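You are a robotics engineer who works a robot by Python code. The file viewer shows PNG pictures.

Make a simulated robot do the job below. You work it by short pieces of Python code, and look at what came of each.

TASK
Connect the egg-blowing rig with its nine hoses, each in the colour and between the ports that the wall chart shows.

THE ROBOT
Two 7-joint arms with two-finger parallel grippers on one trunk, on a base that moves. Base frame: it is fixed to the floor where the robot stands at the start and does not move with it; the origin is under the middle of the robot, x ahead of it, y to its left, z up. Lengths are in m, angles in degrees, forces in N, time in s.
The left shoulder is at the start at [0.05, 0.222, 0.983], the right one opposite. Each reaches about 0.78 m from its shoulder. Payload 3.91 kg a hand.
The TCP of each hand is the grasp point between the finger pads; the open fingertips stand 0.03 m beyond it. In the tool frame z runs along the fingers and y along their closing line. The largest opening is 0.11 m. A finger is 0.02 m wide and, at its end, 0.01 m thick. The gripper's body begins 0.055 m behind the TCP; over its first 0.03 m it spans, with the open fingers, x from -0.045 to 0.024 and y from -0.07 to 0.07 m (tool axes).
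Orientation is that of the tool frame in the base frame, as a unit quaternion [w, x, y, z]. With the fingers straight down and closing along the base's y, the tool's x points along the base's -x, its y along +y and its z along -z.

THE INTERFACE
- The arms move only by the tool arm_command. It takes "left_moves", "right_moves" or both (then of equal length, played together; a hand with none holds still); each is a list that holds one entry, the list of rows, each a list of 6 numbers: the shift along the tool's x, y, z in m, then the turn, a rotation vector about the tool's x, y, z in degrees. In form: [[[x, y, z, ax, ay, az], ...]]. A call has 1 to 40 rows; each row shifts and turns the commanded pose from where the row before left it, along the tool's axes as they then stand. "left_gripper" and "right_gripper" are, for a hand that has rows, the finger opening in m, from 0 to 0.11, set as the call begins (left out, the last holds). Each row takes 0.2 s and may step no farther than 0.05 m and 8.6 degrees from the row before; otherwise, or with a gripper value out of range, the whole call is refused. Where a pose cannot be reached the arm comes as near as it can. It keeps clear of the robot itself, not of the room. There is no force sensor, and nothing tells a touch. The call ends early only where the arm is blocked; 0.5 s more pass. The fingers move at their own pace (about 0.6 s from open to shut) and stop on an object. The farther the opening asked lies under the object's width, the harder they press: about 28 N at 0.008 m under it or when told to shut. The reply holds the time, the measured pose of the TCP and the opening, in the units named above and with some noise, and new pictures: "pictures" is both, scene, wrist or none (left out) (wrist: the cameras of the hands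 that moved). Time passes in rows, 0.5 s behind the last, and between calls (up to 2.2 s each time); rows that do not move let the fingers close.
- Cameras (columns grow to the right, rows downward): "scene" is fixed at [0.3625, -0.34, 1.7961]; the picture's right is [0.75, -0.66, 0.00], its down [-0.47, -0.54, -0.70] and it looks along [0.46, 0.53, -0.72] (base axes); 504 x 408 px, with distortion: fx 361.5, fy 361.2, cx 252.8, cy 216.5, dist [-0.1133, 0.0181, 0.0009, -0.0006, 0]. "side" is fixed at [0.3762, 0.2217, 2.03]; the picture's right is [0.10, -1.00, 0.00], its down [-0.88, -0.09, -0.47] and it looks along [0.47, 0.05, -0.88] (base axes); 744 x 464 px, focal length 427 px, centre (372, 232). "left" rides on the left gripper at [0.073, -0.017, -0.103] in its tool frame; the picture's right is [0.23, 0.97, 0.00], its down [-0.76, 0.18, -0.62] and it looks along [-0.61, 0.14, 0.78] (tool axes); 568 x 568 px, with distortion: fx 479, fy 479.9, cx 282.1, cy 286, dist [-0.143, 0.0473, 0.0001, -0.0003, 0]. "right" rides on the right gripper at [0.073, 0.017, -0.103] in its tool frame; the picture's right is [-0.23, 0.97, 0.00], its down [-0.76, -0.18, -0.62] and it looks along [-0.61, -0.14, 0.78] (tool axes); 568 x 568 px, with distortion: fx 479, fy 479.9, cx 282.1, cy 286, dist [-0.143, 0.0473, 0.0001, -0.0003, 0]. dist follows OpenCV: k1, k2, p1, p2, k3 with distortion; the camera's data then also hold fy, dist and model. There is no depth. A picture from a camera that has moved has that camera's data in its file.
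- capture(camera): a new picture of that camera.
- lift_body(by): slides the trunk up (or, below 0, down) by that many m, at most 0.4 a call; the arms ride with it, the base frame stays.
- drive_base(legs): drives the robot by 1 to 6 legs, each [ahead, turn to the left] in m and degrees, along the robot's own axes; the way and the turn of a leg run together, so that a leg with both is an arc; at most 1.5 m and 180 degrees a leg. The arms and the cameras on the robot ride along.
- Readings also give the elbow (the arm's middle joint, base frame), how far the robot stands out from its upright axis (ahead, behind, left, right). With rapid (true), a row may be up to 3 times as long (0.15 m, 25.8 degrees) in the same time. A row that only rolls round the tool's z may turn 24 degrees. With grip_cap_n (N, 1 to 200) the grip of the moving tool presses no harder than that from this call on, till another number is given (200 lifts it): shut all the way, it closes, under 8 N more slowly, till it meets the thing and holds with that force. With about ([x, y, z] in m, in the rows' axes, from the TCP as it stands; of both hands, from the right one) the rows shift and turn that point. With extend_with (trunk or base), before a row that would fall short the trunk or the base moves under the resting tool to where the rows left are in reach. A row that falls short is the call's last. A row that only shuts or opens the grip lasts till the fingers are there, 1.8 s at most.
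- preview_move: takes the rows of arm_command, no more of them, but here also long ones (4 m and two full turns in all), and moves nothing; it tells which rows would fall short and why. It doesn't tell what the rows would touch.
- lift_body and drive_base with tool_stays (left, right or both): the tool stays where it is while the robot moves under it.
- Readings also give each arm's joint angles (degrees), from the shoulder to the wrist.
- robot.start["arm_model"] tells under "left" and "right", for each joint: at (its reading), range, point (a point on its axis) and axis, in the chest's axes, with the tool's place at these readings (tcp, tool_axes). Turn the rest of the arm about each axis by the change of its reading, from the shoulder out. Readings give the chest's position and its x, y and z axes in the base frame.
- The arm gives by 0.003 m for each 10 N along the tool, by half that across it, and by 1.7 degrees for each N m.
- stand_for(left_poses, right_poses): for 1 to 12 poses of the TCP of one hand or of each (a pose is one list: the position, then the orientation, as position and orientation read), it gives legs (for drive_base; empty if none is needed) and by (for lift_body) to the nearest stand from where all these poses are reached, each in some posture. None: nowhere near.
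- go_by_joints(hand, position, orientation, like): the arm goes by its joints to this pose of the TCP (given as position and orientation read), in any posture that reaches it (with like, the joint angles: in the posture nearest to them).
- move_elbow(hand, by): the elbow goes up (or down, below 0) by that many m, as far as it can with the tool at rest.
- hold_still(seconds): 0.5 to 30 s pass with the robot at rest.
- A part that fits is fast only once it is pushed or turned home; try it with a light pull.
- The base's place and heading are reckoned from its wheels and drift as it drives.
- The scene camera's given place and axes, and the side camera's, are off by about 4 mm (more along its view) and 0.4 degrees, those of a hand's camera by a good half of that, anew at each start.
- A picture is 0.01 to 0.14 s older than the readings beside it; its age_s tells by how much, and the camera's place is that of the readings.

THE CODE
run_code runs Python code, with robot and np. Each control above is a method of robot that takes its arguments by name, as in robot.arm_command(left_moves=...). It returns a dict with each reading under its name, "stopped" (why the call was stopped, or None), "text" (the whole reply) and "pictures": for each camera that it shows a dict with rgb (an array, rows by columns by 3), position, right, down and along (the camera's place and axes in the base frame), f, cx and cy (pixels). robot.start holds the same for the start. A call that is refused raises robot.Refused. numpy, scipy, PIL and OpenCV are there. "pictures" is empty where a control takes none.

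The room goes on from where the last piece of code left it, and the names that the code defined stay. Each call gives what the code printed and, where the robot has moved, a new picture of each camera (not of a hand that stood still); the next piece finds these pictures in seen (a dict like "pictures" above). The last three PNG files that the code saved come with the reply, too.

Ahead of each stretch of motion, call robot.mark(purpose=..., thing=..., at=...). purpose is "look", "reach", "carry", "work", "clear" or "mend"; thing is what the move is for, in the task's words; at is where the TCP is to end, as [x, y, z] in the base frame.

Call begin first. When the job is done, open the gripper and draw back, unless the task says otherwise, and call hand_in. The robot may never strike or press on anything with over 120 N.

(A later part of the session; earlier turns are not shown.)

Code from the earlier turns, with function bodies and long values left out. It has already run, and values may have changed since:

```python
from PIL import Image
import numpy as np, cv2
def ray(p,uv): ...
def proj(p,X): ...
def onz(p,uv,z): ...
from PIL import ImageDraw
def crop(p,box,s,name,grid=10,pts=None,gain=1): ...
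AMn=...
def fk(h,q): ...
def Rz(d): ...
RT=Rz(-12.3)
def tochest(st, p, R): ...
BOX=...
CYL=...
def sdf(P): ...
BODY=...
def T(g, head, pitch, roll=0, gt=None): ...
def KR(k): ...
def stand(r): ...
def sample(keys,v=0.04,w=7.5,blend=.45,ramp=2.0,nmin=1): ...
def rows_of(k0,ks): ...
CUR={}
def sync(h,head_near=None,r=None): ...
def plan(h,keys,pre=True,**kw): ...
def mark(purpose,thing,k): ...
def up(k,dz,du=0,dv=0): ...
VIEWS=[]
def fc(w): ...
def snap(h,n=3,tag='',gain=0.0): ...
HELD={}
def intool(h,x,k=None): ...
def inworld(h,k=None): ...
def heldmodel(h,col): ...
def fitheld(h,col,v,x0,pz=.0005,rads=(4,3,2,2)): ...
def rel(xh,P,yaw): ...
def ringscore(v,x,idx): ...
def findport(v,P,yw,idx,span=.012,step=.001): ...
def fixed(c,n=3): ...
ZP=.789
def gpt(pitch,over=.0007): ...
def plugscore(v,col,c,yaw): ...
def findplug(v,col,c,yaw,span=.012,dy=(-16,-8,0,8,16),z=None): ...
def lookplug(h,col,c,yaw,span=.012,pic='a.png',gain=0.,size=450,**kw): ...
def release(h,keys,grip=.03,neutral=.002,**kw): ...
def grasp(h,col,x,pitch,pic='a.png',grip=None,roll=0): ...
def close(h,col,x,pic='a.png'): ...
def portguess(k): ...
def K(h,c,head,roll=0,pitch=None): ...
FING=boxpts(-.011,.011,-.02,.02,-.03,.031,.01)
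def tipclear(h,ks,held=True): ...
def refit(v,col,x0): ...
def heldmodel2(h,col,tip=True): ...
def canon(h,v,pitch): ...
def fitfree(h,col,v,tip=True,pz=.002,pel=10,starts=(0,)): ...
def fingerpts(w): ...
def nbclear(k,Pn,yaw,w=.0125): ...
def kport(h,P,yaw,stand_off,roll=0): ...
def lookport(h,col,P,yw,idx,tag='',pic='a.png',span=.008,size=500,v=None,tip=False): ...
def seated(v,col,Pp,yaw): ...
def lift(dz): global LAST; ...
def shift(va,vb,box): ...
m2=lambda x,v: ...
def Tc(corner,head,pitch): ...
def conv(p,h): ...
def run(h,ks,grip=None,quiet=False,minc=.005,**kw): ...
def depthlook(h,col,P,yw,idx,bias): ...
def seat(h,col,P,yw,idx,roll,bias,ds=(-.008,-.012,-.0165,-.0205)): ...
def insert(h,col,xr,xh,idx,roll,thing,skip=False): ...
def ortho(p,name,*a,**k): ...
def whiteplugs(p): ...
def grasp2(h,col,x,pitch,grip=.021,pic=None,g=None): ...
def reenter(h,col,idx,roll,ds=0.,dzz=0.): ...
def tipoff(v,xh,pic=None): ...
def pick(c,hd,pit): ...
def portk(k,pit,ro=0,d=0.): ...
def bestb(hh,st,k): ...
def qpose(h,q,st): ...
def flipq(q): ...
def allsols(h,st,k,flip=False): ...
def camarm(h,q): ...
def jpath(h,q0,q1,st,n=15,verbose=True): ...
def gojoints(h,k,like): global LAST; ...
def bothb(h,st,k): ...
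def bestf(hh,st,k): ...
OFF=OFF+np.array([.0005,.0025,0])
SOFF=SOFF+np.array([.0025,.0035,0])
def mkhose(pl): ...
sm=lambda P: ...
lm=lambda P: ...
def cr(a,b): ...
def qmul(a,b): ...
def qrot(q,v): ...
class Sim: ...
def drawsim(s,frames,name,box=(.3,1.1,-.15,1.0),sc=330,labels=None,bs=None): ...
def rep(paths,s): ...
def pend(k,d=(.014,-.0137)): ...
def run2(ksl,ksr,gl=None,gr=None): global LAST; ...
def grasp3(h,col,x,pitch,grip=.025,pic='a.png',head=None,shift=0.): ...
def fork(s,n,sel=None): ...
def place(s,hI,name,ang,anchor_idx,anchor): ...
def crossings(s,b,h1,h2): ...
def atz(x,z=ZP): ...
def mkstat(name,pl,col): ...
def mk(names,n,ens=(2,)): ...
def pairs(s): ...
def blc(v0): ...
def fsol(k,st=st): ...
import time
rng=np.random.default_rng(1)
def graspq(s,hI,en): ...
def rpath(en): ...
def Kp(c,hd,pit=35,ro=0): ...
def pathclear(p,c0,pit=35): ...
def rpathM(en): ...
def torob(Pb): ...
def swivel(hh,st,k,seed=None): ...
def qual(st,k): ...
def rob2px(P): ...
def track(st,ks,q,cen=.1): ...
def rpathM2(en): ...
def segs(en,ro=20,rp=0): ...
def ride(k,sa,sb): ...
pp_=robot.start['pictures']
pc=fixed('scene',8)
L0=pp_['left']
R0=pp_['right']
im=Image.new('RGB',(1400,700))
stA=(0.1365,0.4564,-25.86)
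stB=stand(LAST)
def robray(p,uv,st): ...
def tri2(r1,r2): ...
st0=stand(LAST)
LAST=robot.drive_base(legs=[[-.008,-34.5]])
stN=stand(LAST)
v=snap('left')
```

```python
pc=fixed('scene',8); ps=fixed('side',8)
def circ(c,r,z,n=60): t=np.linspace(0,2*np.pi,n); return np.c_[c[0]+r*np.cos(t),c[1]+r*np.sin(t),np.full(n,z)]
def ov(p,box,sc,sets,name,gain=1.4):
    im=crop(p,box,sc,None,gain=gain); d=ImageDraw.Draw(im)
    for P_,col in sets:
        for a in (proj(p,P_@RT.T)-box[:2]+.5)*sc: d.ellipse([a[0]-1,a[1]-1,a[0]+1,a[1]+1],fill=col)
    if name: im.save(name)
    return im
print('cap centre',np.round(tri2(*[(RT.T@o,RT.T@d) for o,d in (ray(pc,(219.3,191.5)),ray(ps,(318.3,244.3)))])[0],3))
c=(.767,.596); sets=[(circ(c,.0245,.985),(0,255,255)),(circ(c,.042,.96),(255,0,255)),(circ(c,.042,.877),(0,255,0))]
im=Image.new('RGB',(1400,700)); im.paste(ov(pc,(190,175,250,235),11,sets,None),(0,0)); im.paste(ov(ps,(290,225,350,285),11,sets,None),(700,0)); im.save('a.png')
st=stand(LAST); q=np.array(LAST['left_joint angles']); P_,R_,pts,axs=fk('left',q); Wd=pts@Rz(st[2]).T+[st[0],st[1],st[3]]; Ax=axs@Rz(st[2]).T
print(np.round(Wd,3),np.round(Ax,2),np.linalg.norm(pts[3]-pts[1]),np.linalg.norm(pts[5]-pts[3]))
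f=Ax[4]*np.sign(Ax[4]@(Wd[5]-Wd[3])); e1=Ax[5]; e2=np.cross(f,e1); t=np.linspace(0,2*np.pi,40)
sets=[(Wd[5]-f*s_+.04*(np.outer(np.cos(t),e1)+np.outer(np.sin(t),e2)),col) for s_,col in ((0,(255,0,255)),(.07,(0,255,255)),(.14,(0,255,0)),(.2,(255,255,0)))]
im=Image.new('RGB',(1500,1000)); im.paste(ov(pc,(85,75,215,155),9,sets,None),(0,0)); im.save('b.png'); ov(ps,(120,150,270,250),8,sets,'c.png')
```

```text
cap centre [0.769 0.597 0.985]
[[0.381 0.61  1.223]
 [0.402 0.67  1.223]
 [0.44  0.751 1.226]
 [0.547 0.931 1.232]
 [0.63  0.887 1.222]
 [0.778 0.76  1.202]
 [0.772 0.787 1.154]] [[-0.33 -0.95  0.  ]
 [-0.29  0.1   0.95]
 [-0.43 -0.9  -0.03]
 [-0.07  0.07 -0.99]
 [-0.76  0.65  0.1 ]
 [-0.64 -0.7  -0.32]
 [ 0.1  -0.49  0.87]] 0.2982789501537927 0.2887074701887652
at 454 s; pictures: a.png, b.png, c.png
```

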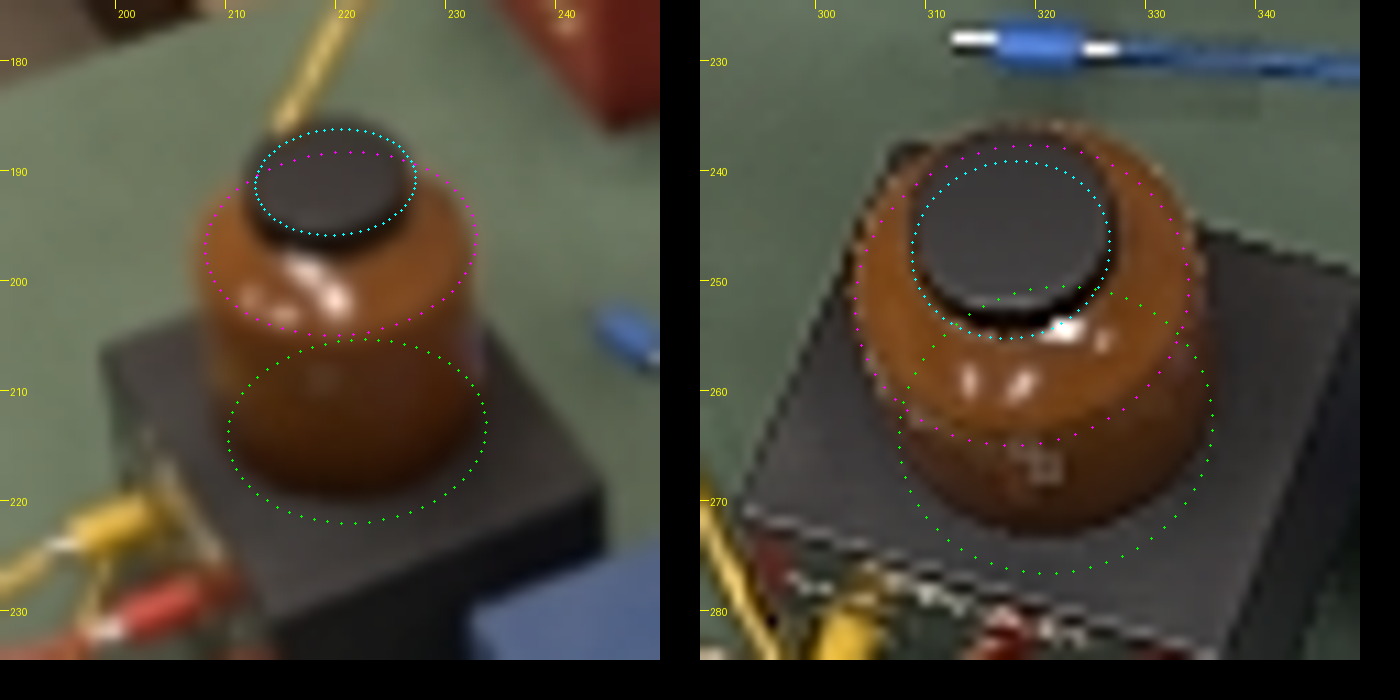

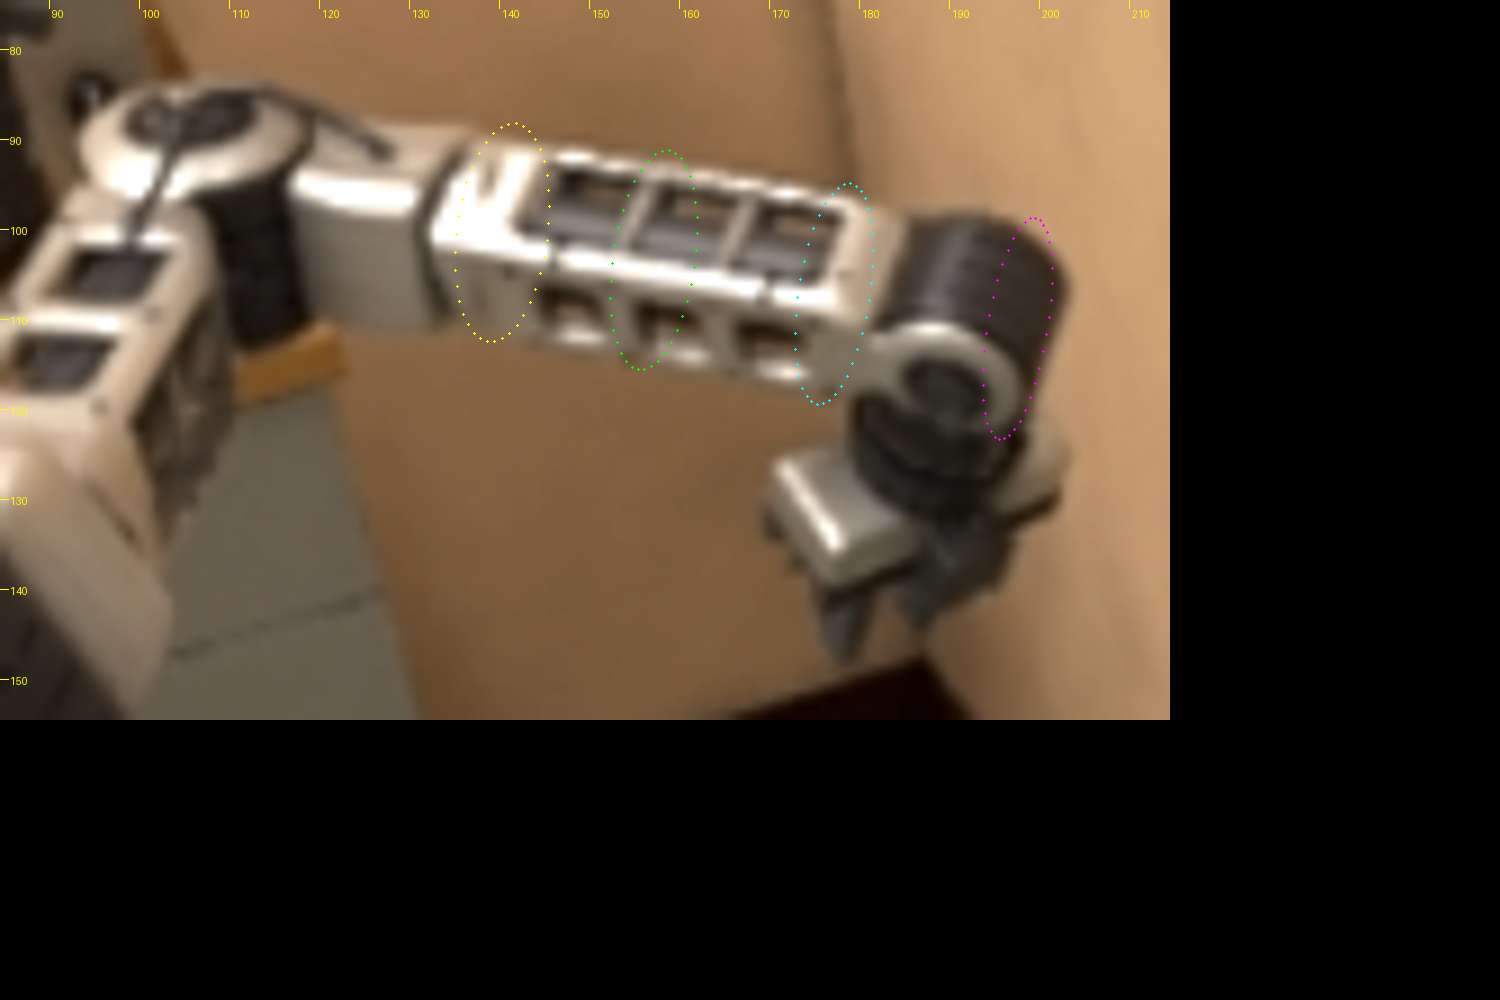

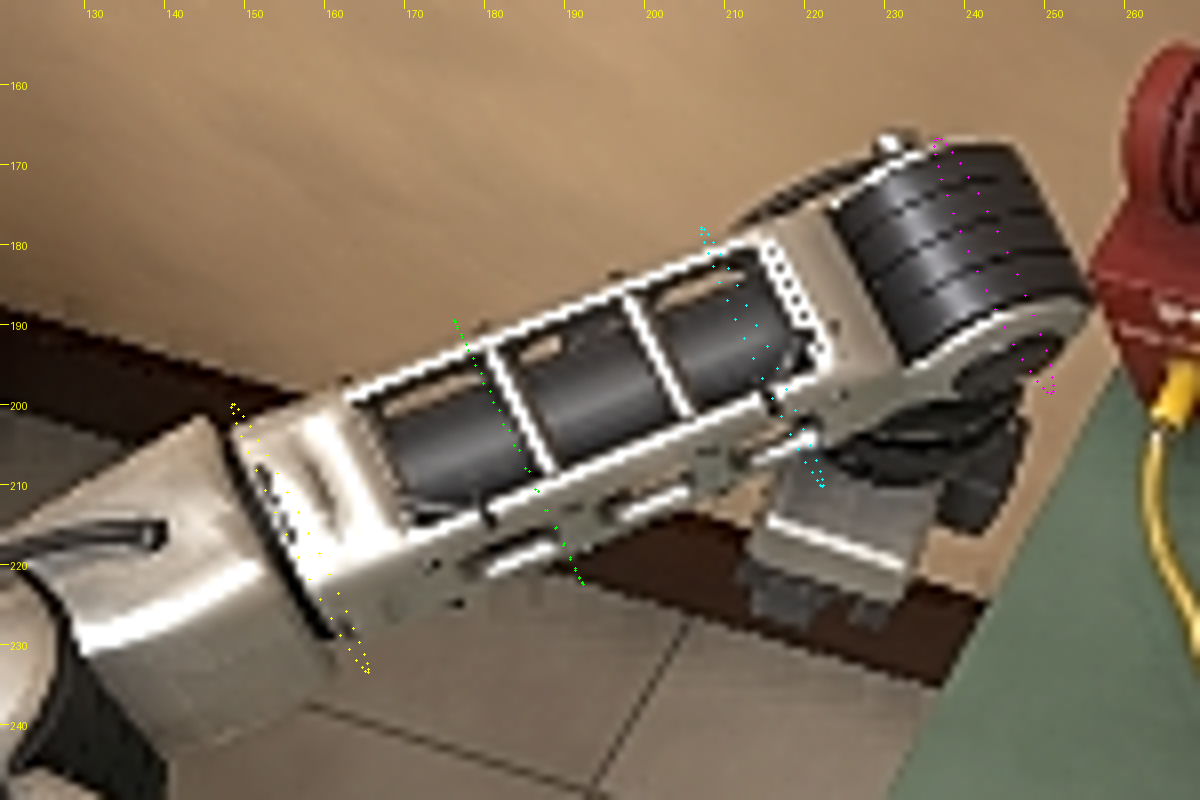

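```python
CYL['T']=(.769,.596,.0445,.962); CYL['Tc']=(.769,.596,.026,.988)
def armpts(hh,q,st):
    P,R,pts,axs=fk(hh,q); f=axs[4]; wc=pts[4]+f*((pts[5]-pts[4])@f); el=pts[4]+f*((pts[3]-pts[4])@f)
    S=np.r_[np.linspace(pts[1],el,6),np.linspace(el,wc,16),[wc+axs[5]*.018,wc-axs[5]*.018]]
    r=np.r_[np.full(5,.055),.06,.06,.058,.055,.05,.046,.044,np.full(9,.038),.042,.036,.036]
    return S@Rz(st[2]).T+[st[0],st[1],st[3]],r
def armclear(hh,q,st):
    S,r=armpts(hh,q,st); return (sdf(S)[0]-r).min()
def handclear(h,p,R):
    sg=-1 if h=='left' else 1
    cam=np.array([.073,.017*sg,-.103])+np.array([.61,.14*sg,-.78])*.012
    D,N=sdf(BODY@R.T+p); i=D.min(1).argmin(); a=(D.min(),N[i]+':body')
    D,N=sdf(np.array([cam,[0,0,-.19],[0,0,-.15],[0,0,-.11]])@R.T+p); D=D-np.array([.023,.047,.04,.04]); i=D.min(1).argmin(); b=(D.min(),N[i]+(':cam' if D[i].argmin()==0 else ':wrist'))
    return min(a,b)
def qual2(st,k):
    st2=(st[0]-OFF[0],st[1]-OFF[1],st[2],st[3]); pc_,Rc_=tochest(st,k[:3],KR(k)); d=np.linalg.norm(pc_-0.19*Rc_[:,2]-AMn['left']['pt'][1])
    o=swivel('left',st,k,seed=[65,55,-124,35,100,-75,-40])
    if not o: return (-9,None,0,0,d)
    b=max(o,key=lambda a:min(a[1]/8,a[2]/.025)); return (min(b[1]/8,b[2]/.025),)+b+(d,)
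stP=stand(LAST); t0=time.time()
for nm,c,hds in (('bB2',(.915,.668,.789),(103,90,80)),('bB1',(.958,.68,.789),(95,85,75,60))):
  for hd in hds:
    for pit in (18,26,34):
        k=Kp(c,hd,pit); row=[]
        for sz in (1.08,1.15,1.22):
            a=qual2((stP[0],stP[1],stP[2],sz),k); row.append('%3.0f/%3.0f/%.3f'%(a[2],a[3]*1e3,a[4]))
        print(nm,hd,pit,'hand %.3f'%handclear('left',k[:3]-OFF,KR(k))[0],'  '.join(row))
print(time.time()-t0)
```

```text
bB2 103 18 hand 0.033  17/ 48/0.540   20/ 51/0.555   15/ 47/0.579
bB2 103 26 hand 0.036  15/ 33/0.552   19/ 35/0.568    0/  0/0.592
bB2 103 34 hand 0.038  13/ 15/0.565   10/ 14/0.583    0/  0/0.608
bB2 90 18 hand 0.032  18/ 44/0.525   20/ 47/0.541   22/ 46/0.565
bB2 90 26 hand 0.032  15/ 30/0.531   18/ 33/0.548   12/ 33/0.574
bB2 90 34 hand 0.032  13/ 16/0.539    8/ 22/0.558   11/ 14/0.585
bB2 80 18 hand 0.023  18/ 40/0.514   20/ 43/0.530   21/ 43/0.555
bB2 80 26 hand 0.020  16/ 25/0.515   10/ 31/0.533   11/ 31/0.559
bB2 80 34 hand 0.017   5/ 14/0.519    8/ 18/0.538   10/ 18/0.566
bB1 95 18 hand 0.054  20/ 44/0.572   11/ 33/0.586    0/  0/0.609
bB1 95 26 hand 0.051  10/ 20/0.579    0/  0/0.595    0/  0/0.618
bB1 95 34 hand 0.047   2/-16/0.588    0/  0/0.605    0/  0/0.630
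bB1 85 18 hand 0.051  20/ 51/0.560   22/ 50/0.575    0/  0/0.598
bB1 85 26 hand 0.051  18/ 33/0.563   12/ 34/0.579    0/  0/0.603
bB1 85 34 hand 0.047   8/ 17/0.568    3/ 11/0.586    0/  0/0.611
bB1 75 18 hand 0.047  20/ 54/0.548   22/ 55/0.564    9/ 34/0.587
bB1 75 26 hand 0.051  18/ 37/0.547   20/ 39/0.563    6/ 23/0.588
bB1 75 34 hand 0.047   8/ 22/0.547   10/ 25/0.565    0/  0/0.592
bB1 60 18 hand 0.043  20/ 56/0.532   21/ 58/0.548   23/ 54/0.572
bB1 60 26 hand 0.045  18/ 36/0.523   19/ 39/0.540   12/ 39/0.566
bB1 60 34 hand 0.035   8/ 19/0.517    9/ 22/0.536   11/ 21/0.564
2.7130889892578125
at 454 s; pictures: none, as the robot has not moved
```

```python
PIT=30
BOX['Pm']=(1.011,.835,.04,.05,0,.935); BOX['Pm2']=(1.011,.835,.027,.05,0,.957)
def segs(ro=20,rp=18,h1=95,h2=68):
    g1=Kp((.915,.668,.789),h1,PIT); g2=Kp((.963,.696,.789),h2,PIT)
    pM=[(.914,.658,.85,h1),(.915,.555,.915,90),(.825,.497,.92,75),(.715,.475,.915,35),(.705,.471,.862,6)]
    A=sample([np.r_[.76,.855,.97,101,30,0],np.r_[.885,.76,.96,97,30,0],up(g1,.07,0,.01),g1],v=.04,w=10)
    B=sample([g1]+[Kp(p[:3],p[3],PIT,r) for p,r in zip(pM,(0,0,ro*.25,ro*.75,ro))]+[portk('M_in',PIT,ro,.014),portk('M_in',PIT,ro,-.005)],v=.04,w=10)
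    k=portk('M_in',PIT,ro,0)
    C=sample([k,up(k,.05,-.04),np.r_[.73,.46,.975,20,28,12],np.r_[.90,.56,.98,55,26,3],up(g2,.09,.0,-.02),g2],v=.04,w=10)
    D=sample([g2,Kp((.955,.70,.835),h2,PIT),Kp((.915,.745,.87),40,PIT,rp*.3),Kp((.895,.80,.85),8,PIT,rp*.9),portk('P_air',PIT,rp,.02)],v=.04,w=10)
    E=sample([portk('P_air',PIT,rp,.02),portk('P_air',PIT,rp,-.005)],v=.01)
    return A,B,C,D,E
SG=segs(); print([min(handclear('left',k[:3]-OFF,KR(k)) for k in ks) for ks in SG])
for sz in (1.12,1.15,1.18,1.21):
    st=(stP[0],stP[1],stP[2],sz); q=np.array(LAST['left_joint angles']); row=[];qs=[]
    for ks in SG:
        Q,M=track(st,ks,q); q=Q[-1]; qs.append(np.round(q).astype(int).tolist()); row.append('%3.0f/%3.0f/%3.0f'%tuple(M.min(0)*[1,1e3,1]))
    print(sz,' | '.join(row),qs)
    print('   best elbow',[(np.round(a[1]).astype(int).tolist(),round(a[2]),round(a[3]*1e3)) for a in (qual2(st,SG[0][-1]),qual2(st,SG[2][-1])) if a[1] is not None])
```

```text
[(np.float64(0.03332251119192769), 'T:body'), (np.float64(0.022383395362275037), 'M:body'), (np.float64(0.035497089642805395), 'M:body'), (np.float64(0.03941107064737194), 'Pm2:cam'), (np.float64(0.017473292021135213), 'Pm2:cam')]
1.12   3/ 16/ 90 |  11/ 22/ 87 |  19/ 31/ 79 |  30/ 37/ 61 |  36/ 73/ 60 [[82, 29, -107, 47, 77, -90, -45], [96, 20, -121, 107, 63, -87, -75], [81, 35, -105, 51, 67, -79, -69], [80, 72, -100, 90, 50, -61, -132], [78, 68, -96, 83, 52, -60, -136]]
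   best elbow [([90, 25, -131, 47, 97, -81, -44], 16, 27), ([90, 31, -129, 51, 85, -70, -66], 18, 37)]
1.15   7/ 15/ 88 |  12/ 23/ 86 |  18/ 30/ 76 |  33/ 36/ 57 |  38/ 74/ 56 [[77, 27, -105, 42, 75, -88, -46], [91, 19, -121, 104, 58, -87, -74], [77, 33, -103, 47, 65, -76, -69], [75, 70, -99, 87, 48, -57, -129], [74, 66, -96, 80, 50, -56, -134]]
   best elbow [([87, 21, -138, 42, 104, -77, -46], 9, 30), ([86, 29, -128, 47, 85, -67, -67], 19, 37)]
1.18  12/ 14/ 85 |  13/ 22/ 86 |  18/ 28/ 73 |  35/ 35/ 54 |  40/ 74/ 53 [[73, 23, -103, 34, 73, -85, -48], [86, 19, -120, 101, 54, -87, -74], [72, 29, -101, 40, 64, -73, -71], [71, 68, -99, 84, 46, -54, -127], [70, 64, -96, 76, 48, -53, -132]]
   best elbow [([81, 18, -137, 34, 104, -75, -48], 10, 29), ([80, 26, -127, 40, 85, -65, -68], 20, 36)]
1.21  17/ 12/ 81 |  14/ 21/ 83 |  17/ 24/ 69 |  34/ 33/ 51 |  42/ 75/ 49 [[68, 17, -100, 21, 71, -81, -53], [80, 19, -119, 97, 49, -86, -75], [68, 25, -99, 31, 63, -69, -73], [67, 65, -98, 80, 43, -51, -125], [66, 61, -95, 72, 47, -49, -130]]
   best elbow [([74, 14, -135, 21, 105, -75, -53], 12, 23), ([76, 21, -135, 31, 95, -60, -72], 12, 34)]
at 454 s; pictures: none, as the robot has not moved
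```

```python
h='left'; PIT1=28
g1=pick((.918,.671),97,PIT1); pre=up(g1,.05)
mark('reach','plug of the last blue hose',g1)
lift(-.06)
keys=[np.r_[.875,.775,.965,99,29,0],up(g1,.10,-.003,.015),pre]
ks=plan(h,keys,v=.04,w=7,pre=False); Q,M=track(stand(LAST),ks,np.array(LAST['left_joint angles'])); print(np.round(M[:,1]*1e3)); tipclear(h,ks,held=False)
t=robot.preview_move(left_moves=[rows_of(CUR[h],ks)])['text']; assert t.startswith('every'),t
assert M[:,1].min()>.035
run(h,ks,grip=.028)
x=lookplug(h,'b',np.r_[.9155,.6685,ZP],103,span=.018,gain=.7)
st=stand(LAST); q=np.array(LAST['left_joint angles']); print('arm clear',armclear(h,q,(st[0]-OFF[0],st[1]-OFF[1],st[2],st[3])))
```

```text
trunk [0.3777, 0.4066, 1.1646] [-0.406, 0.076] None
rows 10 hand (np.float64(0.043), 'T:body', 9) arm 0.057 margin 8 bad [] q [  82.   30. -106.   47.   78.  -91.  -44.]
[158. 147. 139. 133. 126. 116. 109.  88.  66.  57.]
fingers/plug (0.064, 'P', 5)
t=457.2 err mm [ 1.4 -1.4 -0.3] deg [-0.07  0.01  0.21] w=0.0287 q=[83.2, 29.3, -109.1, 46.3, 81.2, -89.5, -44.1] zc=1.1641 stop=None
plug [  0.9192   0.6612   0.7896 103.8646] r 6.69 (0.03, 52, 52) above corner -41.2 err [ 1.4 -0.1 -0.3  0.2 -0.   0. ]
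arm clear 0.05825276705419905
at 457 s; pictures: scene, right, left, side, a.png
```

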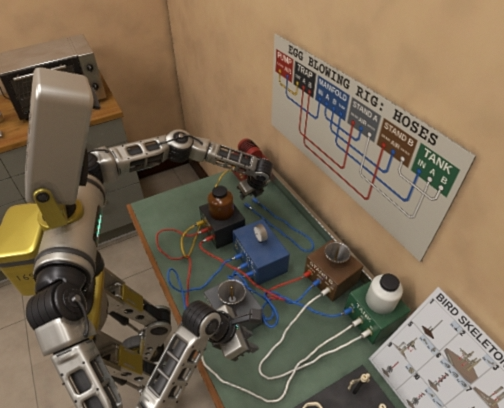

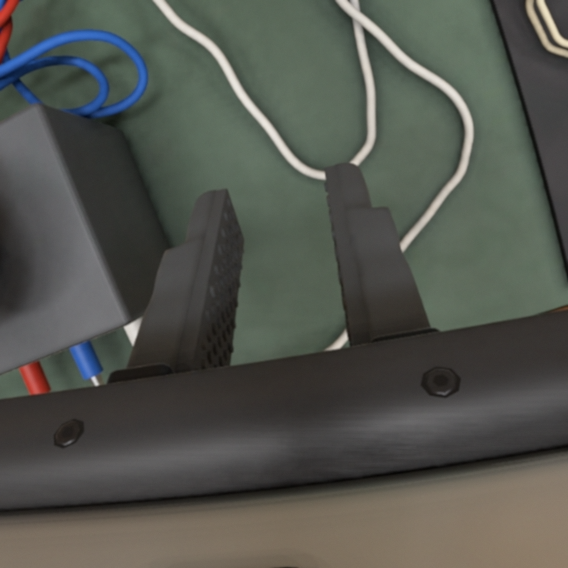

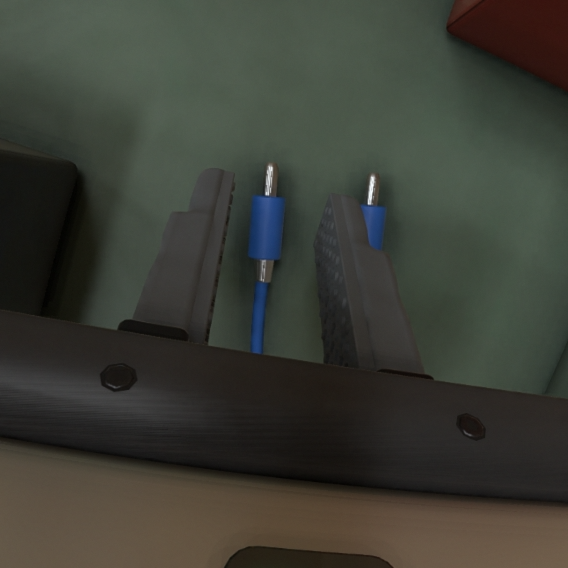

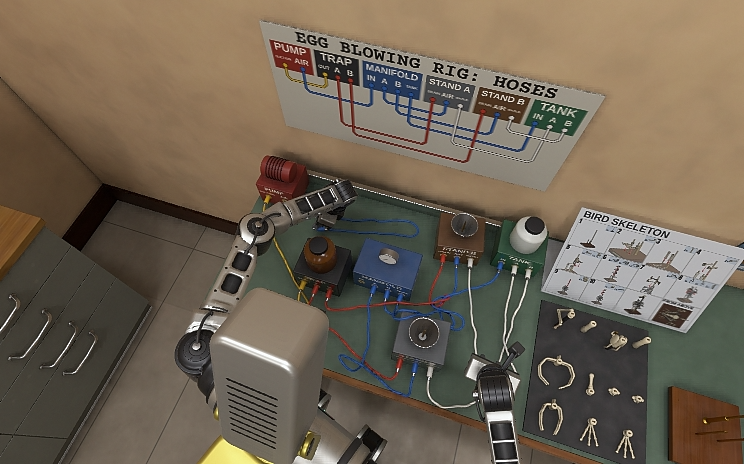

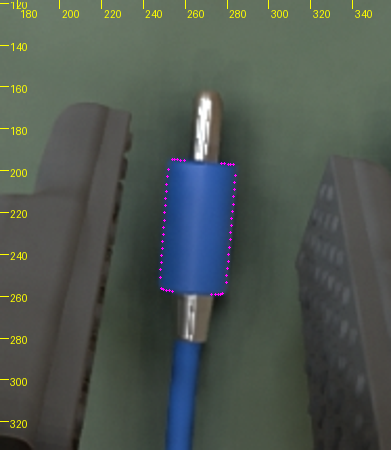

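```python
OFF=OFF+np.array([.004,-.006,0]); SOFF=SOFF+np.array([.004,-.006]+[0]*(len(SOFF)-2)); print(OFF,SOFF)
x=atz(x); st=stand(LAST); q=np.array(LAST['left_joint angles'])
for hd in (103,98,94):
  for pit in (28,26):
    g=T(x[:3],hd,pit); Q,M=track(st,sample([CUR[h],up(g,.012),g],v=.018,w=4),q,cen=0.02); print(hd,pit,np.round(M[-1]*[1,1e3,1]),np.round(Q[-1]),handclear(h,g[:3]-OFF,KR(g)))
S,r=armpts(h,Q[-1],(st[0]-OFF[0],st[1]-OFF[1],st[2],st[3])); D,N=sdf(S); D=D-r; print(N[D.min(1).argmin()],D.min(0).argmin(),np.round(S[D.min(0).argmin()],3))
```

```text
[ 0.0075 -0.0095  0.003 ] [ 0.0015 -0.0085  0.    ]
103 28 [22. 14. 86.] [  75.   18. -106.   24.   81.  -86.  -48.] (np.float64(0.03667273002590626), 'T:body')
103 26 [26. 20. 85.] [  75.   21. -106.   28.   82.  -85.  -47.] (np.float64(0.036038585956143114), 'T:body')
98 28 [30. 17. 85.] [  76.   22. -107.   32.   80.  -85.  -48.] (np.float64(0.034449745188358354), 'T:body')
98 26 [31. 23. 84.] [  76.   24. -106.   35.   80.  -84.  -47.] (np.float64(0.034057411856550694), 'T:body')
94 28 [31. 18. 84.] [  76.   24. -108.   38.   79.  -84.  -48.] (np.float64(0.03295710314120564), 'T:body')
94 26 [32. 23. 83.] [  77.   26. -107.   40.   79.  -83.  -48.] (np.float64(0.03276045745629668), 'T:body')
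Tccyl 15 [0.829 0.632 1.029]
at 457 s; pictures: none, as the robot has not moved
```

```python
x,ok=grasp3(h,'b',x,28,grip=.025,head=98)
print(ok,inworld(h)); st=stand(LAST); q=np.array(LAST['left_joint angles']); print('arm clear',armclear(h,q,(st[0]-OFF[0],st[1]-OFF[1],st[2],st[3])))
crop(fixed('scene',4),(170,135,310,245),7,'b.png',gain=1.4)
```

```text
rows 5 hand (np.float64(0.034), 'T:body', 3) arm 0.015 margin 26 bad [] q [  74.   23. -102.   32.   75.  -86.  -48.]
t=458.6 err mm [-0.5  0.6 -1.6] deg [-0.1   0.06 -0.36] w=0.0249 q=[76.0, 22.3, -107.7, 32.8, 80.5, -84.7, -47.7] zc=1.1641 stop=None
plug [  0.9194   0.6611   0.7899 104.0597] r 6.70 (0.03, 52, 52) above corner 8.9 err [-1.  -0.  -1.3 -0.4 -0.1  0.1]
t=459.2 err mm [-0.5  1.5 -1.2] deg [-0.1   0.06 -0.36] w=0.0124 q=[76.1, 22.8, -107.8, 33.7, 80.5, -84.7, -47.3] zc=1.164 stop=None
held (array([ 0.0007, -0.0005,  0.0255]), array([0.8829, 0.013 , 0.4694])) (0.07, 32, 32) [-0.5 -0.3  0.1 -0.7 -0. ]
True [ 0.9188  0.6608  0.79   97.2532 -0.0002]
arm clear 0.01805907496384391
at 459 s; pictures: scene, left, side, a.png, b.png
```

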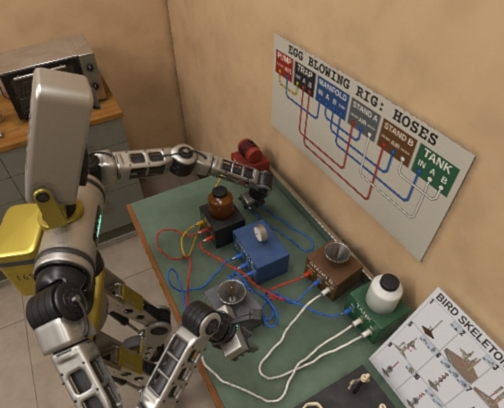

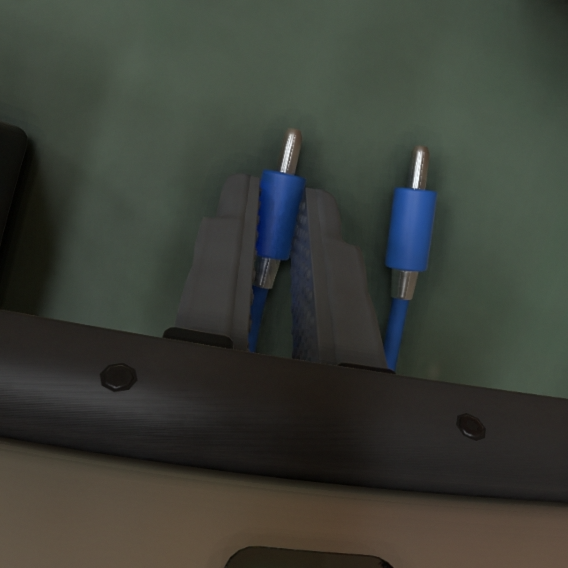

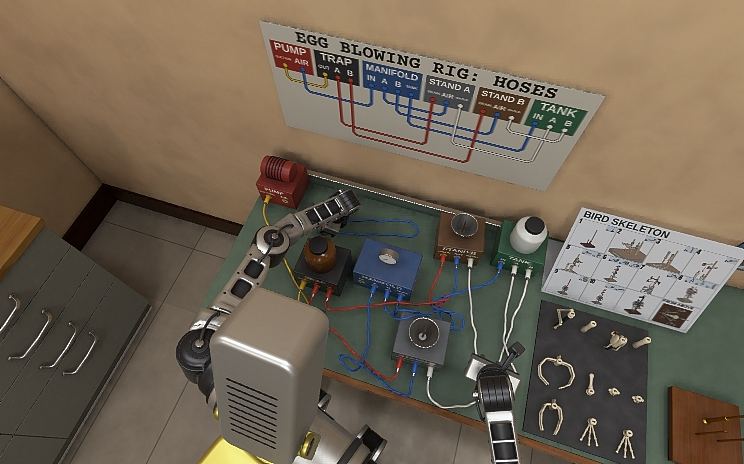

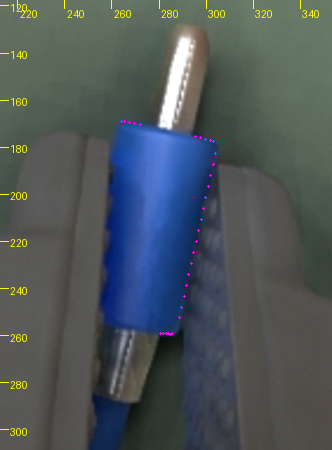

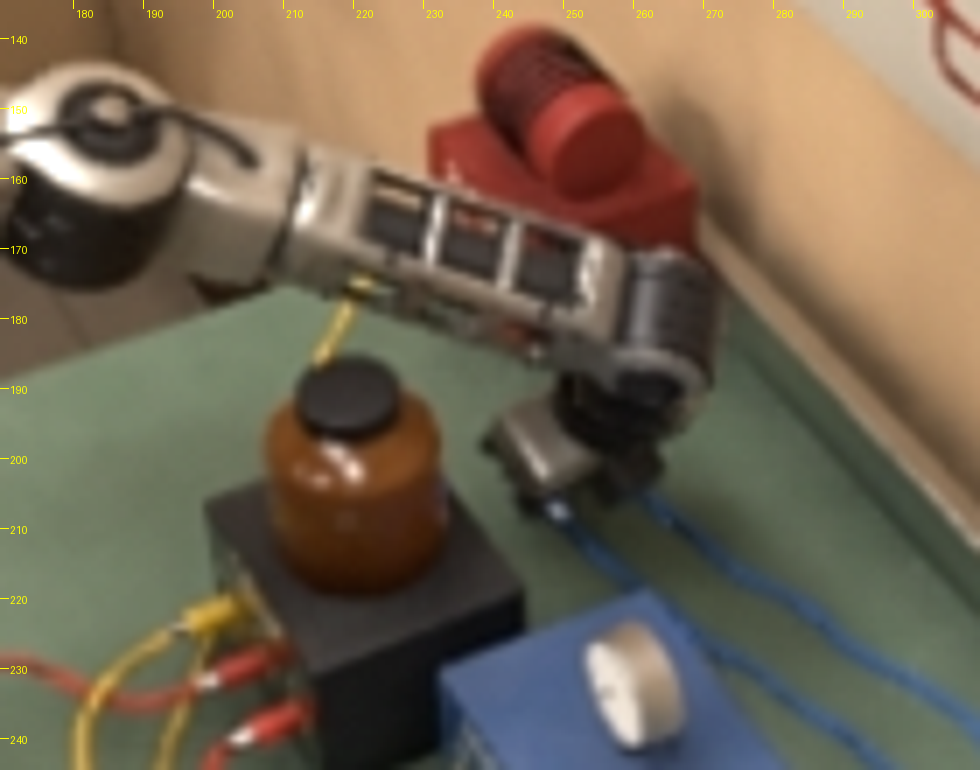

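```python
DR=np.array([.004,-.006,0,0]); ROLLS=(0,0,4,14,20,20)
def pendS(k): return [tuple(np.array(a)-DR) for a in pend(k)]
def keysM(p): return [K(h,(np.array(a)+DR)[:3],a[3],roll=r) for a,r in zip(p,ROLLS)]+[kport(h,*portguess('M_in'),.018,20)]
def rpath3():
    while True:
        p=[(.914,.657,rng.uniform(.84,.86),98),(rng.uniform(.905,.935),rng.uniform(.53,.58),rng.uniform(.905,.93),rng.uniform(85,115)),
           (rng.uniform(.81,.845),rng.uniform(.49,.52),rng.uniform(.905,.93),rng.uniform(75,120)),(rng.uniform(.68,.725),rng.uniform(.468,.495),rng.uniform(.90,.925),rng.uniform(25,75)),(rng.uniform(.688,.708),rng.uniform(.468,.478),.862,rng.uniform(2,14)),(.712,.472,.836,-2)]
        ks=sample([CUR[h]]+keysM(p),v=.02,w=4)
        if min(handclear(h,k[:3]-OFF,KR(k)) for k in ks[2:])[0]<.024: continue
        c,a=HELD[h]; Pq=np.r_[FING,c+np.outer(np.linspace(-.025,.027,8),a)]
        if min(sdf(Pq@KR(k).T+k[:3]-OFF)[0][:-1].min() for k in ks[2:])>.013: return p
def evalM(pp,ens=(0,1,2)):
    s=mk(['BB','TB'],len(pp),ens=ens); s.carry(0,1,rep([list(p)+pendS('M_in') for p in pp],s),3.2,.4); q=graspq(s,0,0); vv=[]
    for b in range(s.B):
        X=s.x[:,b,0].T[::-1]; i=np.argmax(X[3:,0]>.8235)+3; vv.append(X[i,1])
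    return s,q.reshape(len(pp),len(ens),-1),np.array(vv).reshape(len(pp),-1)
t0=time.time(); pp=[rpath3() for i in range(30)]; s,q,vv=evalM(pp); print(time.time()-t0)
for i in range(30): print(i,np.round(vv[i],2),np.round(q[i,:,6]),np.round(q[i,:,3],3),np.round(q[i,:,4],3),np.round(pp[i][1:5],3).tolist())
```

```text
24.33527708053589
0 [0.44 0.44 0.44] [55. 59. 62.] [0.975 0.975 0.97 ] [0.692 0.697 0.699] [[0.918, 0.553, 0.93, 97.745], [0.833, 0.493, 0.918, 109.012], [0.701, 0.488, 0.917, 30.494], [0.698, 0.468, 0.862, 3.091]]
1 [0.44 0.44 0.44] [55. 70. 62.] [0.968 0.949 0.959] [0.699 0.697 0.694] [[0.912, 0.533, 0.917, 105.946], [0.82, 0.496, 0.911, 76.039], [0.682, 0.48, 0.905, 46.399], [0.706, 0.476, 0.862, 11.921]]
2 [0.44 0.44 0.53] [61. 80. 39.] [0.954 0.97  0.916] [0.696 0.685 0.621] [[0.925, 0.552, 0.907, 106.651], [0.814, 0.499, 0.912, 117.203], [0.719, 0.475, 0.909, 48.867], [0.689, 0.468, 0.862, 8.829]]
3 [0.44 0.44 0.44] [61. 64. 65.] [0.963 0.955 0.952] [0.688 0.695 0.694] [[0.93, 0.531, 0.912, 112.082], [0.83, 0.495, 0.917, 93.009], [0.718, 0.489, 0.908, 74.153], [0.689, 0.477, 0.862, 3.167]]
4 [0.44 0.44 0.44] [59. 66. 62.] [0.968 0.955 0.968] [0.69  0.693 0.69 ] [[0.918, 0.571, 0.917, 93.442], [0.835, 0.501, 0.916, 111.731], [0.696, 0.482, 0.92, 66.335], [0.702, 0.475, 0.862, 3.142]]
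5 [0.44 0.44 0.44] [69. 67. 66.] [0.954 0.952 0.95 ] [0.698 0.696 0.702] [[0.922, 0.568, 0.918, 91.423], [0.814, 0.508, 0.925, 107.294], [0.712, 0.489, 0.902, 67.537], [0.689, 0.474, 0.862, 6.986]]
6 [0.44 0.44 0.44] [59. 60. 60.] [0.959 0.972 0.973] [0.693 0.69  0.693] [[0.922, 0.536, 0.906, 106.326], [0.841, 0.503, 0.925, 117.927], [0.713, 0.479, 0.924, 37.363], [0.693, 0.475, 0.862, 11.903]]
7 [0.44 0.44 0.44] [57. 67. 62.] [0.966 0.952 0.961] [0.688 0.697 0.693] [[0.914, 0.531, 0.907, 94.892], [0.813, 0.491, 0.924, 114.751], [0.686, 0.477, 0.9, 46.029], [0.69, 0.474, 0.862, 10.129]]
8 [0.44 0.44 0.44] [59. 56. 65.] [0.96  0.976 0.961] [0.693 0.689 0.692] [[0.908, 0.57, 0.926, 93.136], [0.844, 0.5, 0.911, 82.125], [0.723, 0.495, 0.92, 40.008], [0.692, 0.476, 0.862, 11.835]]
9 [0.44 0.44 0.44] [54. 59. 57.] [0.974 0.977 0.972] [0.696 0.697 0.699] [[0.905, 0.534, 0.919, 86.185], [0.839, 0.519, 0.929, 112.334], [0.682, 0.471, 0.924, 52.107], [0.69, 0.468, 0.862, 3.383]]
10 [0.44 0.44 0.44] [58. 63. 62.] [0.961 0.962 0.965] [0.692 0.693 0.687] [[0.914, 0.567, 0.928, 95.647], [0.843, 0.516, 0.908, 80.752], [0.721, 0.491, 0.921, 58.343], [0.707, 0.472, 0.862, 11.825]]
11 [0.44 0.44 0.44] [64. 64. 64.] [0.961 0.963 0.95 ] [0.688 0.705 0.699] [[0.918, 0.545, 0.908, 113.587], [0.839, 0.512, 0.911, 111.905], [0.689, 0.485, 0.904, 47.635], [0.7, 0.475, 0.862, 13.009]]
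12 [0.44 0.44 0.44] [55. 46. 55.] [0.971 0.983 0.975] [0.697 0.692 0.694] [[0.926, 0.543, 0.923, 92.896], [0.839, 0.508, 0.912, 81.685], [0.686, 0.472, 0.923, 43.438], [0.699, 0.469, 0.862, 12.761]]
13 [0.44 0.44 0.44] [59. 80. 75.] [0.961 0.968 0.967] [0.697 0.686 0.686] [[0.92, 0.577, 0.929, 105.27], [0.815, 0.51, 0.91, 115.284], [0.72, 0.473, 0.909, 59.176], [0.693, 0.476, 0.862, 8.089]]
14 [0.44 0.44 0.44] [69. 62. 66.] [0.97  0.965 0.95 ] [0.691 0.694 0.698] [[0.925, 0.538, 0.918, 95.13], [0.812, 0.513, 0.912, 83.158], [0.71, 0.48, 0.908, 30.141], [0.708, 0.474, 0.862, 7.32]]
15 [0.44 0.44 0.44] [58. 60. 61.] [0.961 0.969 0.959] [0.692 0.689 0.694] [[0.919, 0.569, 0.927, 94.064], [0.843, 0.499, 0.921, 117.443], [0.711, 0.469, 0.916, 67.805], [0.689, 0.47, 0.862, 6.921]]
16 [0.44 0.44 0.44] [58. 61. 64.] [0.962 0.968 0.954] [0.689 0.694 0.696] [[0.934, 0.534, 0.909, 103.996], [0.814, 0.509, 0.921, 99.848], [0.699, 0.481, 0.909, 44.374], [0.695, 0.471, 0.862, 4.069]]
17 [0.44 0.44 0.44] [52. 52. 57.] [0.975 0.984 0.977] [0.699 0.693 0.692] [[0.923, 0.557, 0.918, 109.327], [0.842, 0.492, 0.915, 96.161], [0.684, 0.477, 0.91, 27.027], [0.697, 0.469, 0.862, 6.868]]
18 [0.44 0.44 0.44] [54. 56. 68.] [0.971 0.979 0.967] [0.698 0.699 0.7  ] [[0.908, 0.533, 0.918, 85.088], [0.824, 0.492, 0.922, 104.217], [0.687, 0.478, 0.918, 31.402], [0.704, 0.475, 0.862, 13.296]]
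19 [0.44 0.41 0.43] [83. 37. 36.] [0.965 0.938 0.94 ] [0.687 0.638 0.642] [[0.906, 0.55, 0.922, 99.075], [0.823, 0.498, 0.922, 82.001], [0.714, 0.476, 0.914, 71.089], [0.7, 0.477, 0.862, 3.073]]
20 [0.44 0.44 0.44] [58. 60. 57.] [0.972 0.971 0.97 ] [0.695 0.704 0.693] [[0.919, 0.556, 0.92, 95.006], [0.838, 0.513, 0.909, 106.075], [0.69, 0.476, 0.914, 47.008], [0.7, 0.47, 0.862, 11.102]]
21 [0.44 0.44 0.44] [55. 68. 51.] [0.973 0.955 0.975] [0.694 0.698 0.699] [[0.905, 0.54, 0.918, 110.521], [0.822, 0.493, 0.93, 105.71], [0.693, 0.474, 0.904, 30.578], [0.702, 0.469, 0.862, 10.155]]
22 [0.44 0.44 0.32] [60. 58. 73.] [0.957 0.973 0.942] [0.693 0.693 0.63 ] [[0.924, 0.548, 0.908, 85.011], [0.839, 0.515, 0.908, 87.386], [0.7, 0.493, 0.909, 52.904], [0.688, 0.469, 0.862, 10.856]]
23 [0.44 0.44 0.44] [56. 59. 64.] [0.975 0.983 0.966] [0.69  0.693 0.698] [[0.931, 0.564, 0.912, 90.78], [0.814, 0.498, 0.92, 115.987], [0.692, 0.488, 0.924, 43.31], [0.703, 0.478, 0.862, 4.925]]
24 [0.44 0.44 0.44] [56. 63. 63.] [0.973 0.966 0.965] [0.694 0.695 0.693] [[0.931, 0.537, 0.907, 104.15], [0.831, 0.517, 0.921, 115.814], [0.703, 0.485, 0.921, 45.626], [0.696, 0.475, 0.862, 2.725]]
25 [0.44 0.44 0.44] [79. 69. 63.] [0.966 0.951 0.955] [0.686 0.696 0.693] [[0.909, 0.553, 0.905, 86.531], [0.829, 0.499, 0.923, 100.168], [0.702, 0.491, 0.901, 71.791], [0.69, 0.468, 0.862, 13.541]]
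26 [0.44 0.44 0.44] [59. 59. 63.] [0.969 0.974 0.964] [0.696 0.688 0.695] [[0.919, 0.548, 0.912, 100.373], [0.841, 0.503, 0.921, 117.993], [0.7, 0.477, 0.912, 64.842], [0.702, 0.478, 0.862, 6.057]]
27 [0.44 0.44 0.44] [57. 63. 63.] [0.967 0.962 0.965] [0.686 0.694 0.688] [[0.916, 0.531, 0.921, 113.142], [0.818, 0.517, 0.926, 89.358], [0.715, 0.477, 0.916, 49.996], [0.692, 0.472, 0.862, 6.81]]
28 [0.44 0.53 0.44] [61. 35. 61.] [0.951 0.928 0.959] [0.692 0.63  0.701] [[0.931, 0.545, 0.913, 113.613], [0.824, 0.502, 0.926, 90.546], [0.723, 0.481, 0.909, 40.933], [0.694, 0.478, 0.862, 7.851]]
29 [0.44 0.44 0.44] [59. 67. 62.] [0.962 0.957 0.961] [0.692 0.696 0.695] [[0.907, 0.569, 0.927, 113.795], [0.813, 0.498, 0.926, 112.042], [0.717, 0.473, 0.919, 62.0], [0.706, 0.472, 0.862, 9.788]]
at 459 s; pictures: none, as the robot has not moved
```

```python
p=[(.914,.657,.85,98),(.918,.555,.918,100),(.828,.503,.918,102),(.70,.48,.914,52),(.698,.473,.862,7),(.712,.472,.836,-2)]
s,q_,vv=evalM([p]); print(vv,np.round(q_[0,:,3:],3)); sM=s
ks=plan(h,keysM(p),v=.03,w=6.5,pre=False); tipclear(h,ks[3:])
Q,M=track(stand(LAST),ks,np.array(LAST['left_joint angles']),cen=.03); print(np.round(M*[1,1e3,1]).T)
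t=robot.preview_move(left_moves=[rows_of(CUR[h],ks)])['text']; assert t.startswith('every'),t
assert vv.min()>.43 and M[1:,1].min()>.018
P,yw=portguess('M_in')
mark('carry','blue hose plug to manifold port IN',ks[-1]); run(h,ks)
v=snap(h,gain=.7); print(np.round(v['err']*[1e3,1e3,1e3,1,1,1],1))
xr,xh=lookport(h,'b',P,yw,[0,-1,-2,-3],pic='a.png')
ortho(fixed('side'),'b.png',u0=.55,v0=.2,v1=.95,s=1700)
```

```text
[[0.4404 0.4377 0.4376]] [[ 0.969  0.692  0.788 58.739]
 [ 0.975  0.69   0.789 59.427]
 [ 0.963  0.695  0.788 63.6  ]]
rows 28 hand (np.float64(0.033), 'Gcyl:body', 12) arm 0.024 margin 10 bad [] q [  89.   17. -121.  106.   59.  -89.  -69.]
fingers/plug (0.014, 'M', 24)
[[ 29.  26.  23.  20.  18.  16.  13.  11.   9.   8.   9.  10.  11.  12.  12.  13.  14.  15.  17.  18.  19.  21.  22.  23.  25.  23.  22.  22.]
 [ 25.  40.  58.  71.  82.  94. 101. 106. 109. 110. 113. 117. 120. 124. 129. 133. 136. 139. 136. 130. 124. 119. 115. 112. 110. 105.  97.  92.]
 [ 86.  89.  92.  95.  97.  99. 102. 104. 106. 107. 106. 105. 104. 103. 103. 102. 101. 100.  98.  97.  96.  94.  93.  92.  90.  88.  86.  86.]]
t=465.3 err mm [-4.   2.1 -2.4] deg [-0.11  0.2  -0.35] w=0.0124 q=[92.5, 14.5, -125.5, 106.9, 62.4, -85.1, -66.4] zc=1.1618 stop=None
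[-3.3  2.5 -1.7 -0.4 -0.2 -0.1]
  free fit [ 0.  -0.1 -0.1  1.1  5.3] (0.2, 32, 32)
port [ 0.7704  0.4697  0.8235 -1.5886] (0.38, 65, 160) plug moved [-0.1 -0.1 -0.   0.5  0. ] (0.22, 32, 32) tip rel [-17.55  -2.7   -1.27] yaw/el rel 0.2 0.1 err [-1.   0.8 -0.5]
at 465 s; pictures: scene, left, side, a.png, b.png
```

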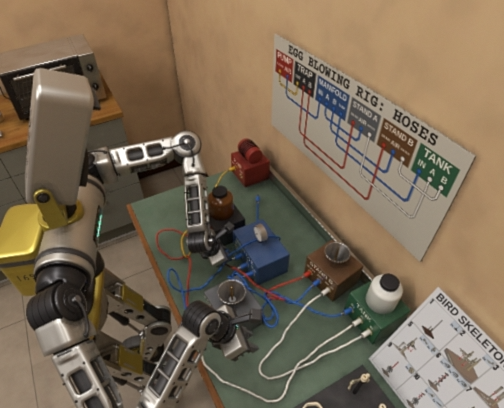

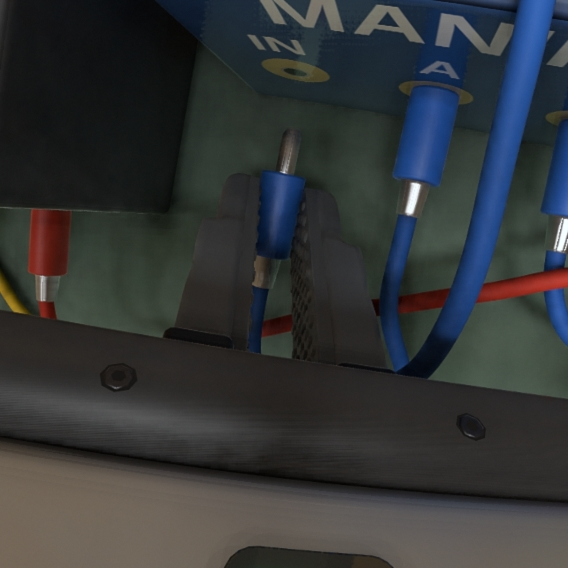

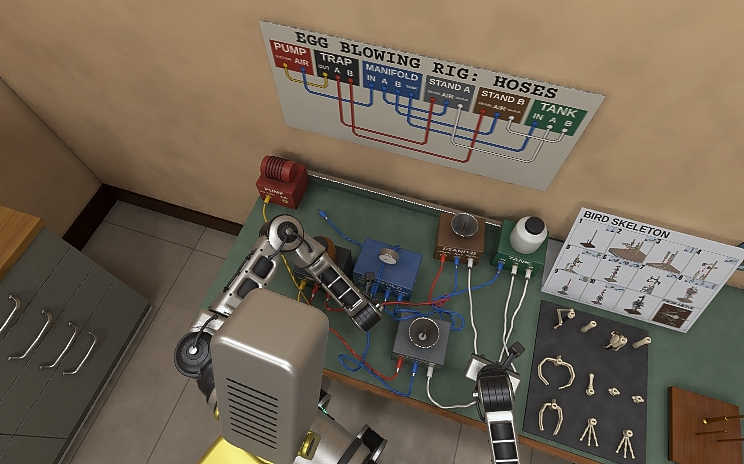

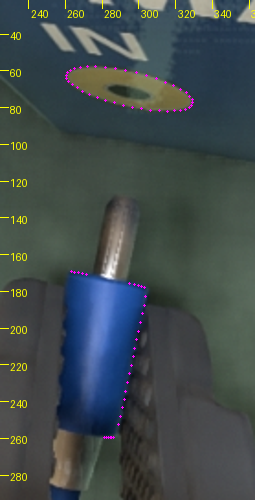

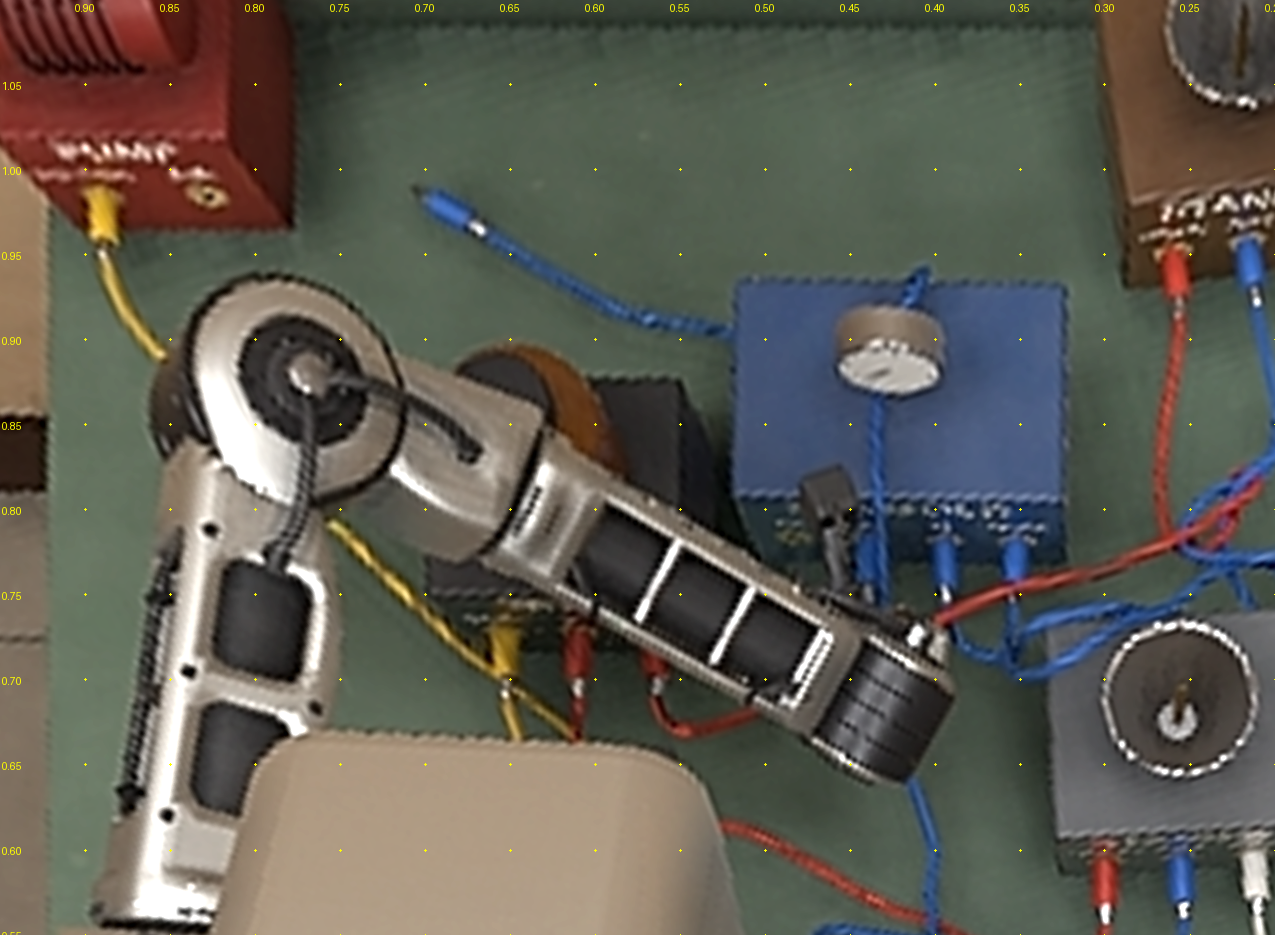

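```python
for idx in ([0],[0,-1],[0,-1,-2]):
    xr,xh=lookport(h,'b',P,yw,idx,pic='a.png' if len(idx)==2 else None)
print(tipoff(VIEWS[-1],xh))
crop(fixed('scene',8),(220,195,300,290),11,'b.png',gain=1.5)
```

```text
free fit [ 0.  -0.1 -0.2  1.2  5.2] (0.12, 32, 32)
port [ 0.7708  0.47    0.8222 -5.3185] (0.67, 28, 40) plug moved [-0.1 -0.1 -0.   0.5  0. ] (0.24, 32, 32) tip rel [-17.74  -4.23   0.07] yaw/el rel 3.9 0.1 err [-1.   0.8 -0.5]
  free fit [-0.1 -0.1 -0.1  0.7  0.4] (0.2, 32, 32)
port [ 0.7704  0.4697  0.8234 -1.2601] (0.27, 64, 80) plug moved [-0.1 -0.1 -0.   0.7  0. ] (0.22, 32, 32) tip rel [-17.57  -2.56  -1.17] yaw/el rel -0.0 0.1 err [-1.   0.8 -0.5]
  free fit [ 0.1 -0.1 -0.2  1.2  5.1] (0.18, 32, 32)
port [ 0.7704  0.4697  0.8235 -1.5323] (0.37, 66, 120) plug moved [-0.1 -0.1 -0.   0.6  0. ] (0.21, 32, 32) tip rel [-17.56  -2.67  -1.24] yaw/el rel 0.2 0.1 err [-1.   0.8 -0.5]
(array([0.06, 2.56]), np.float64(0.24))
at 465 s; pictures: a.png, b.png
```

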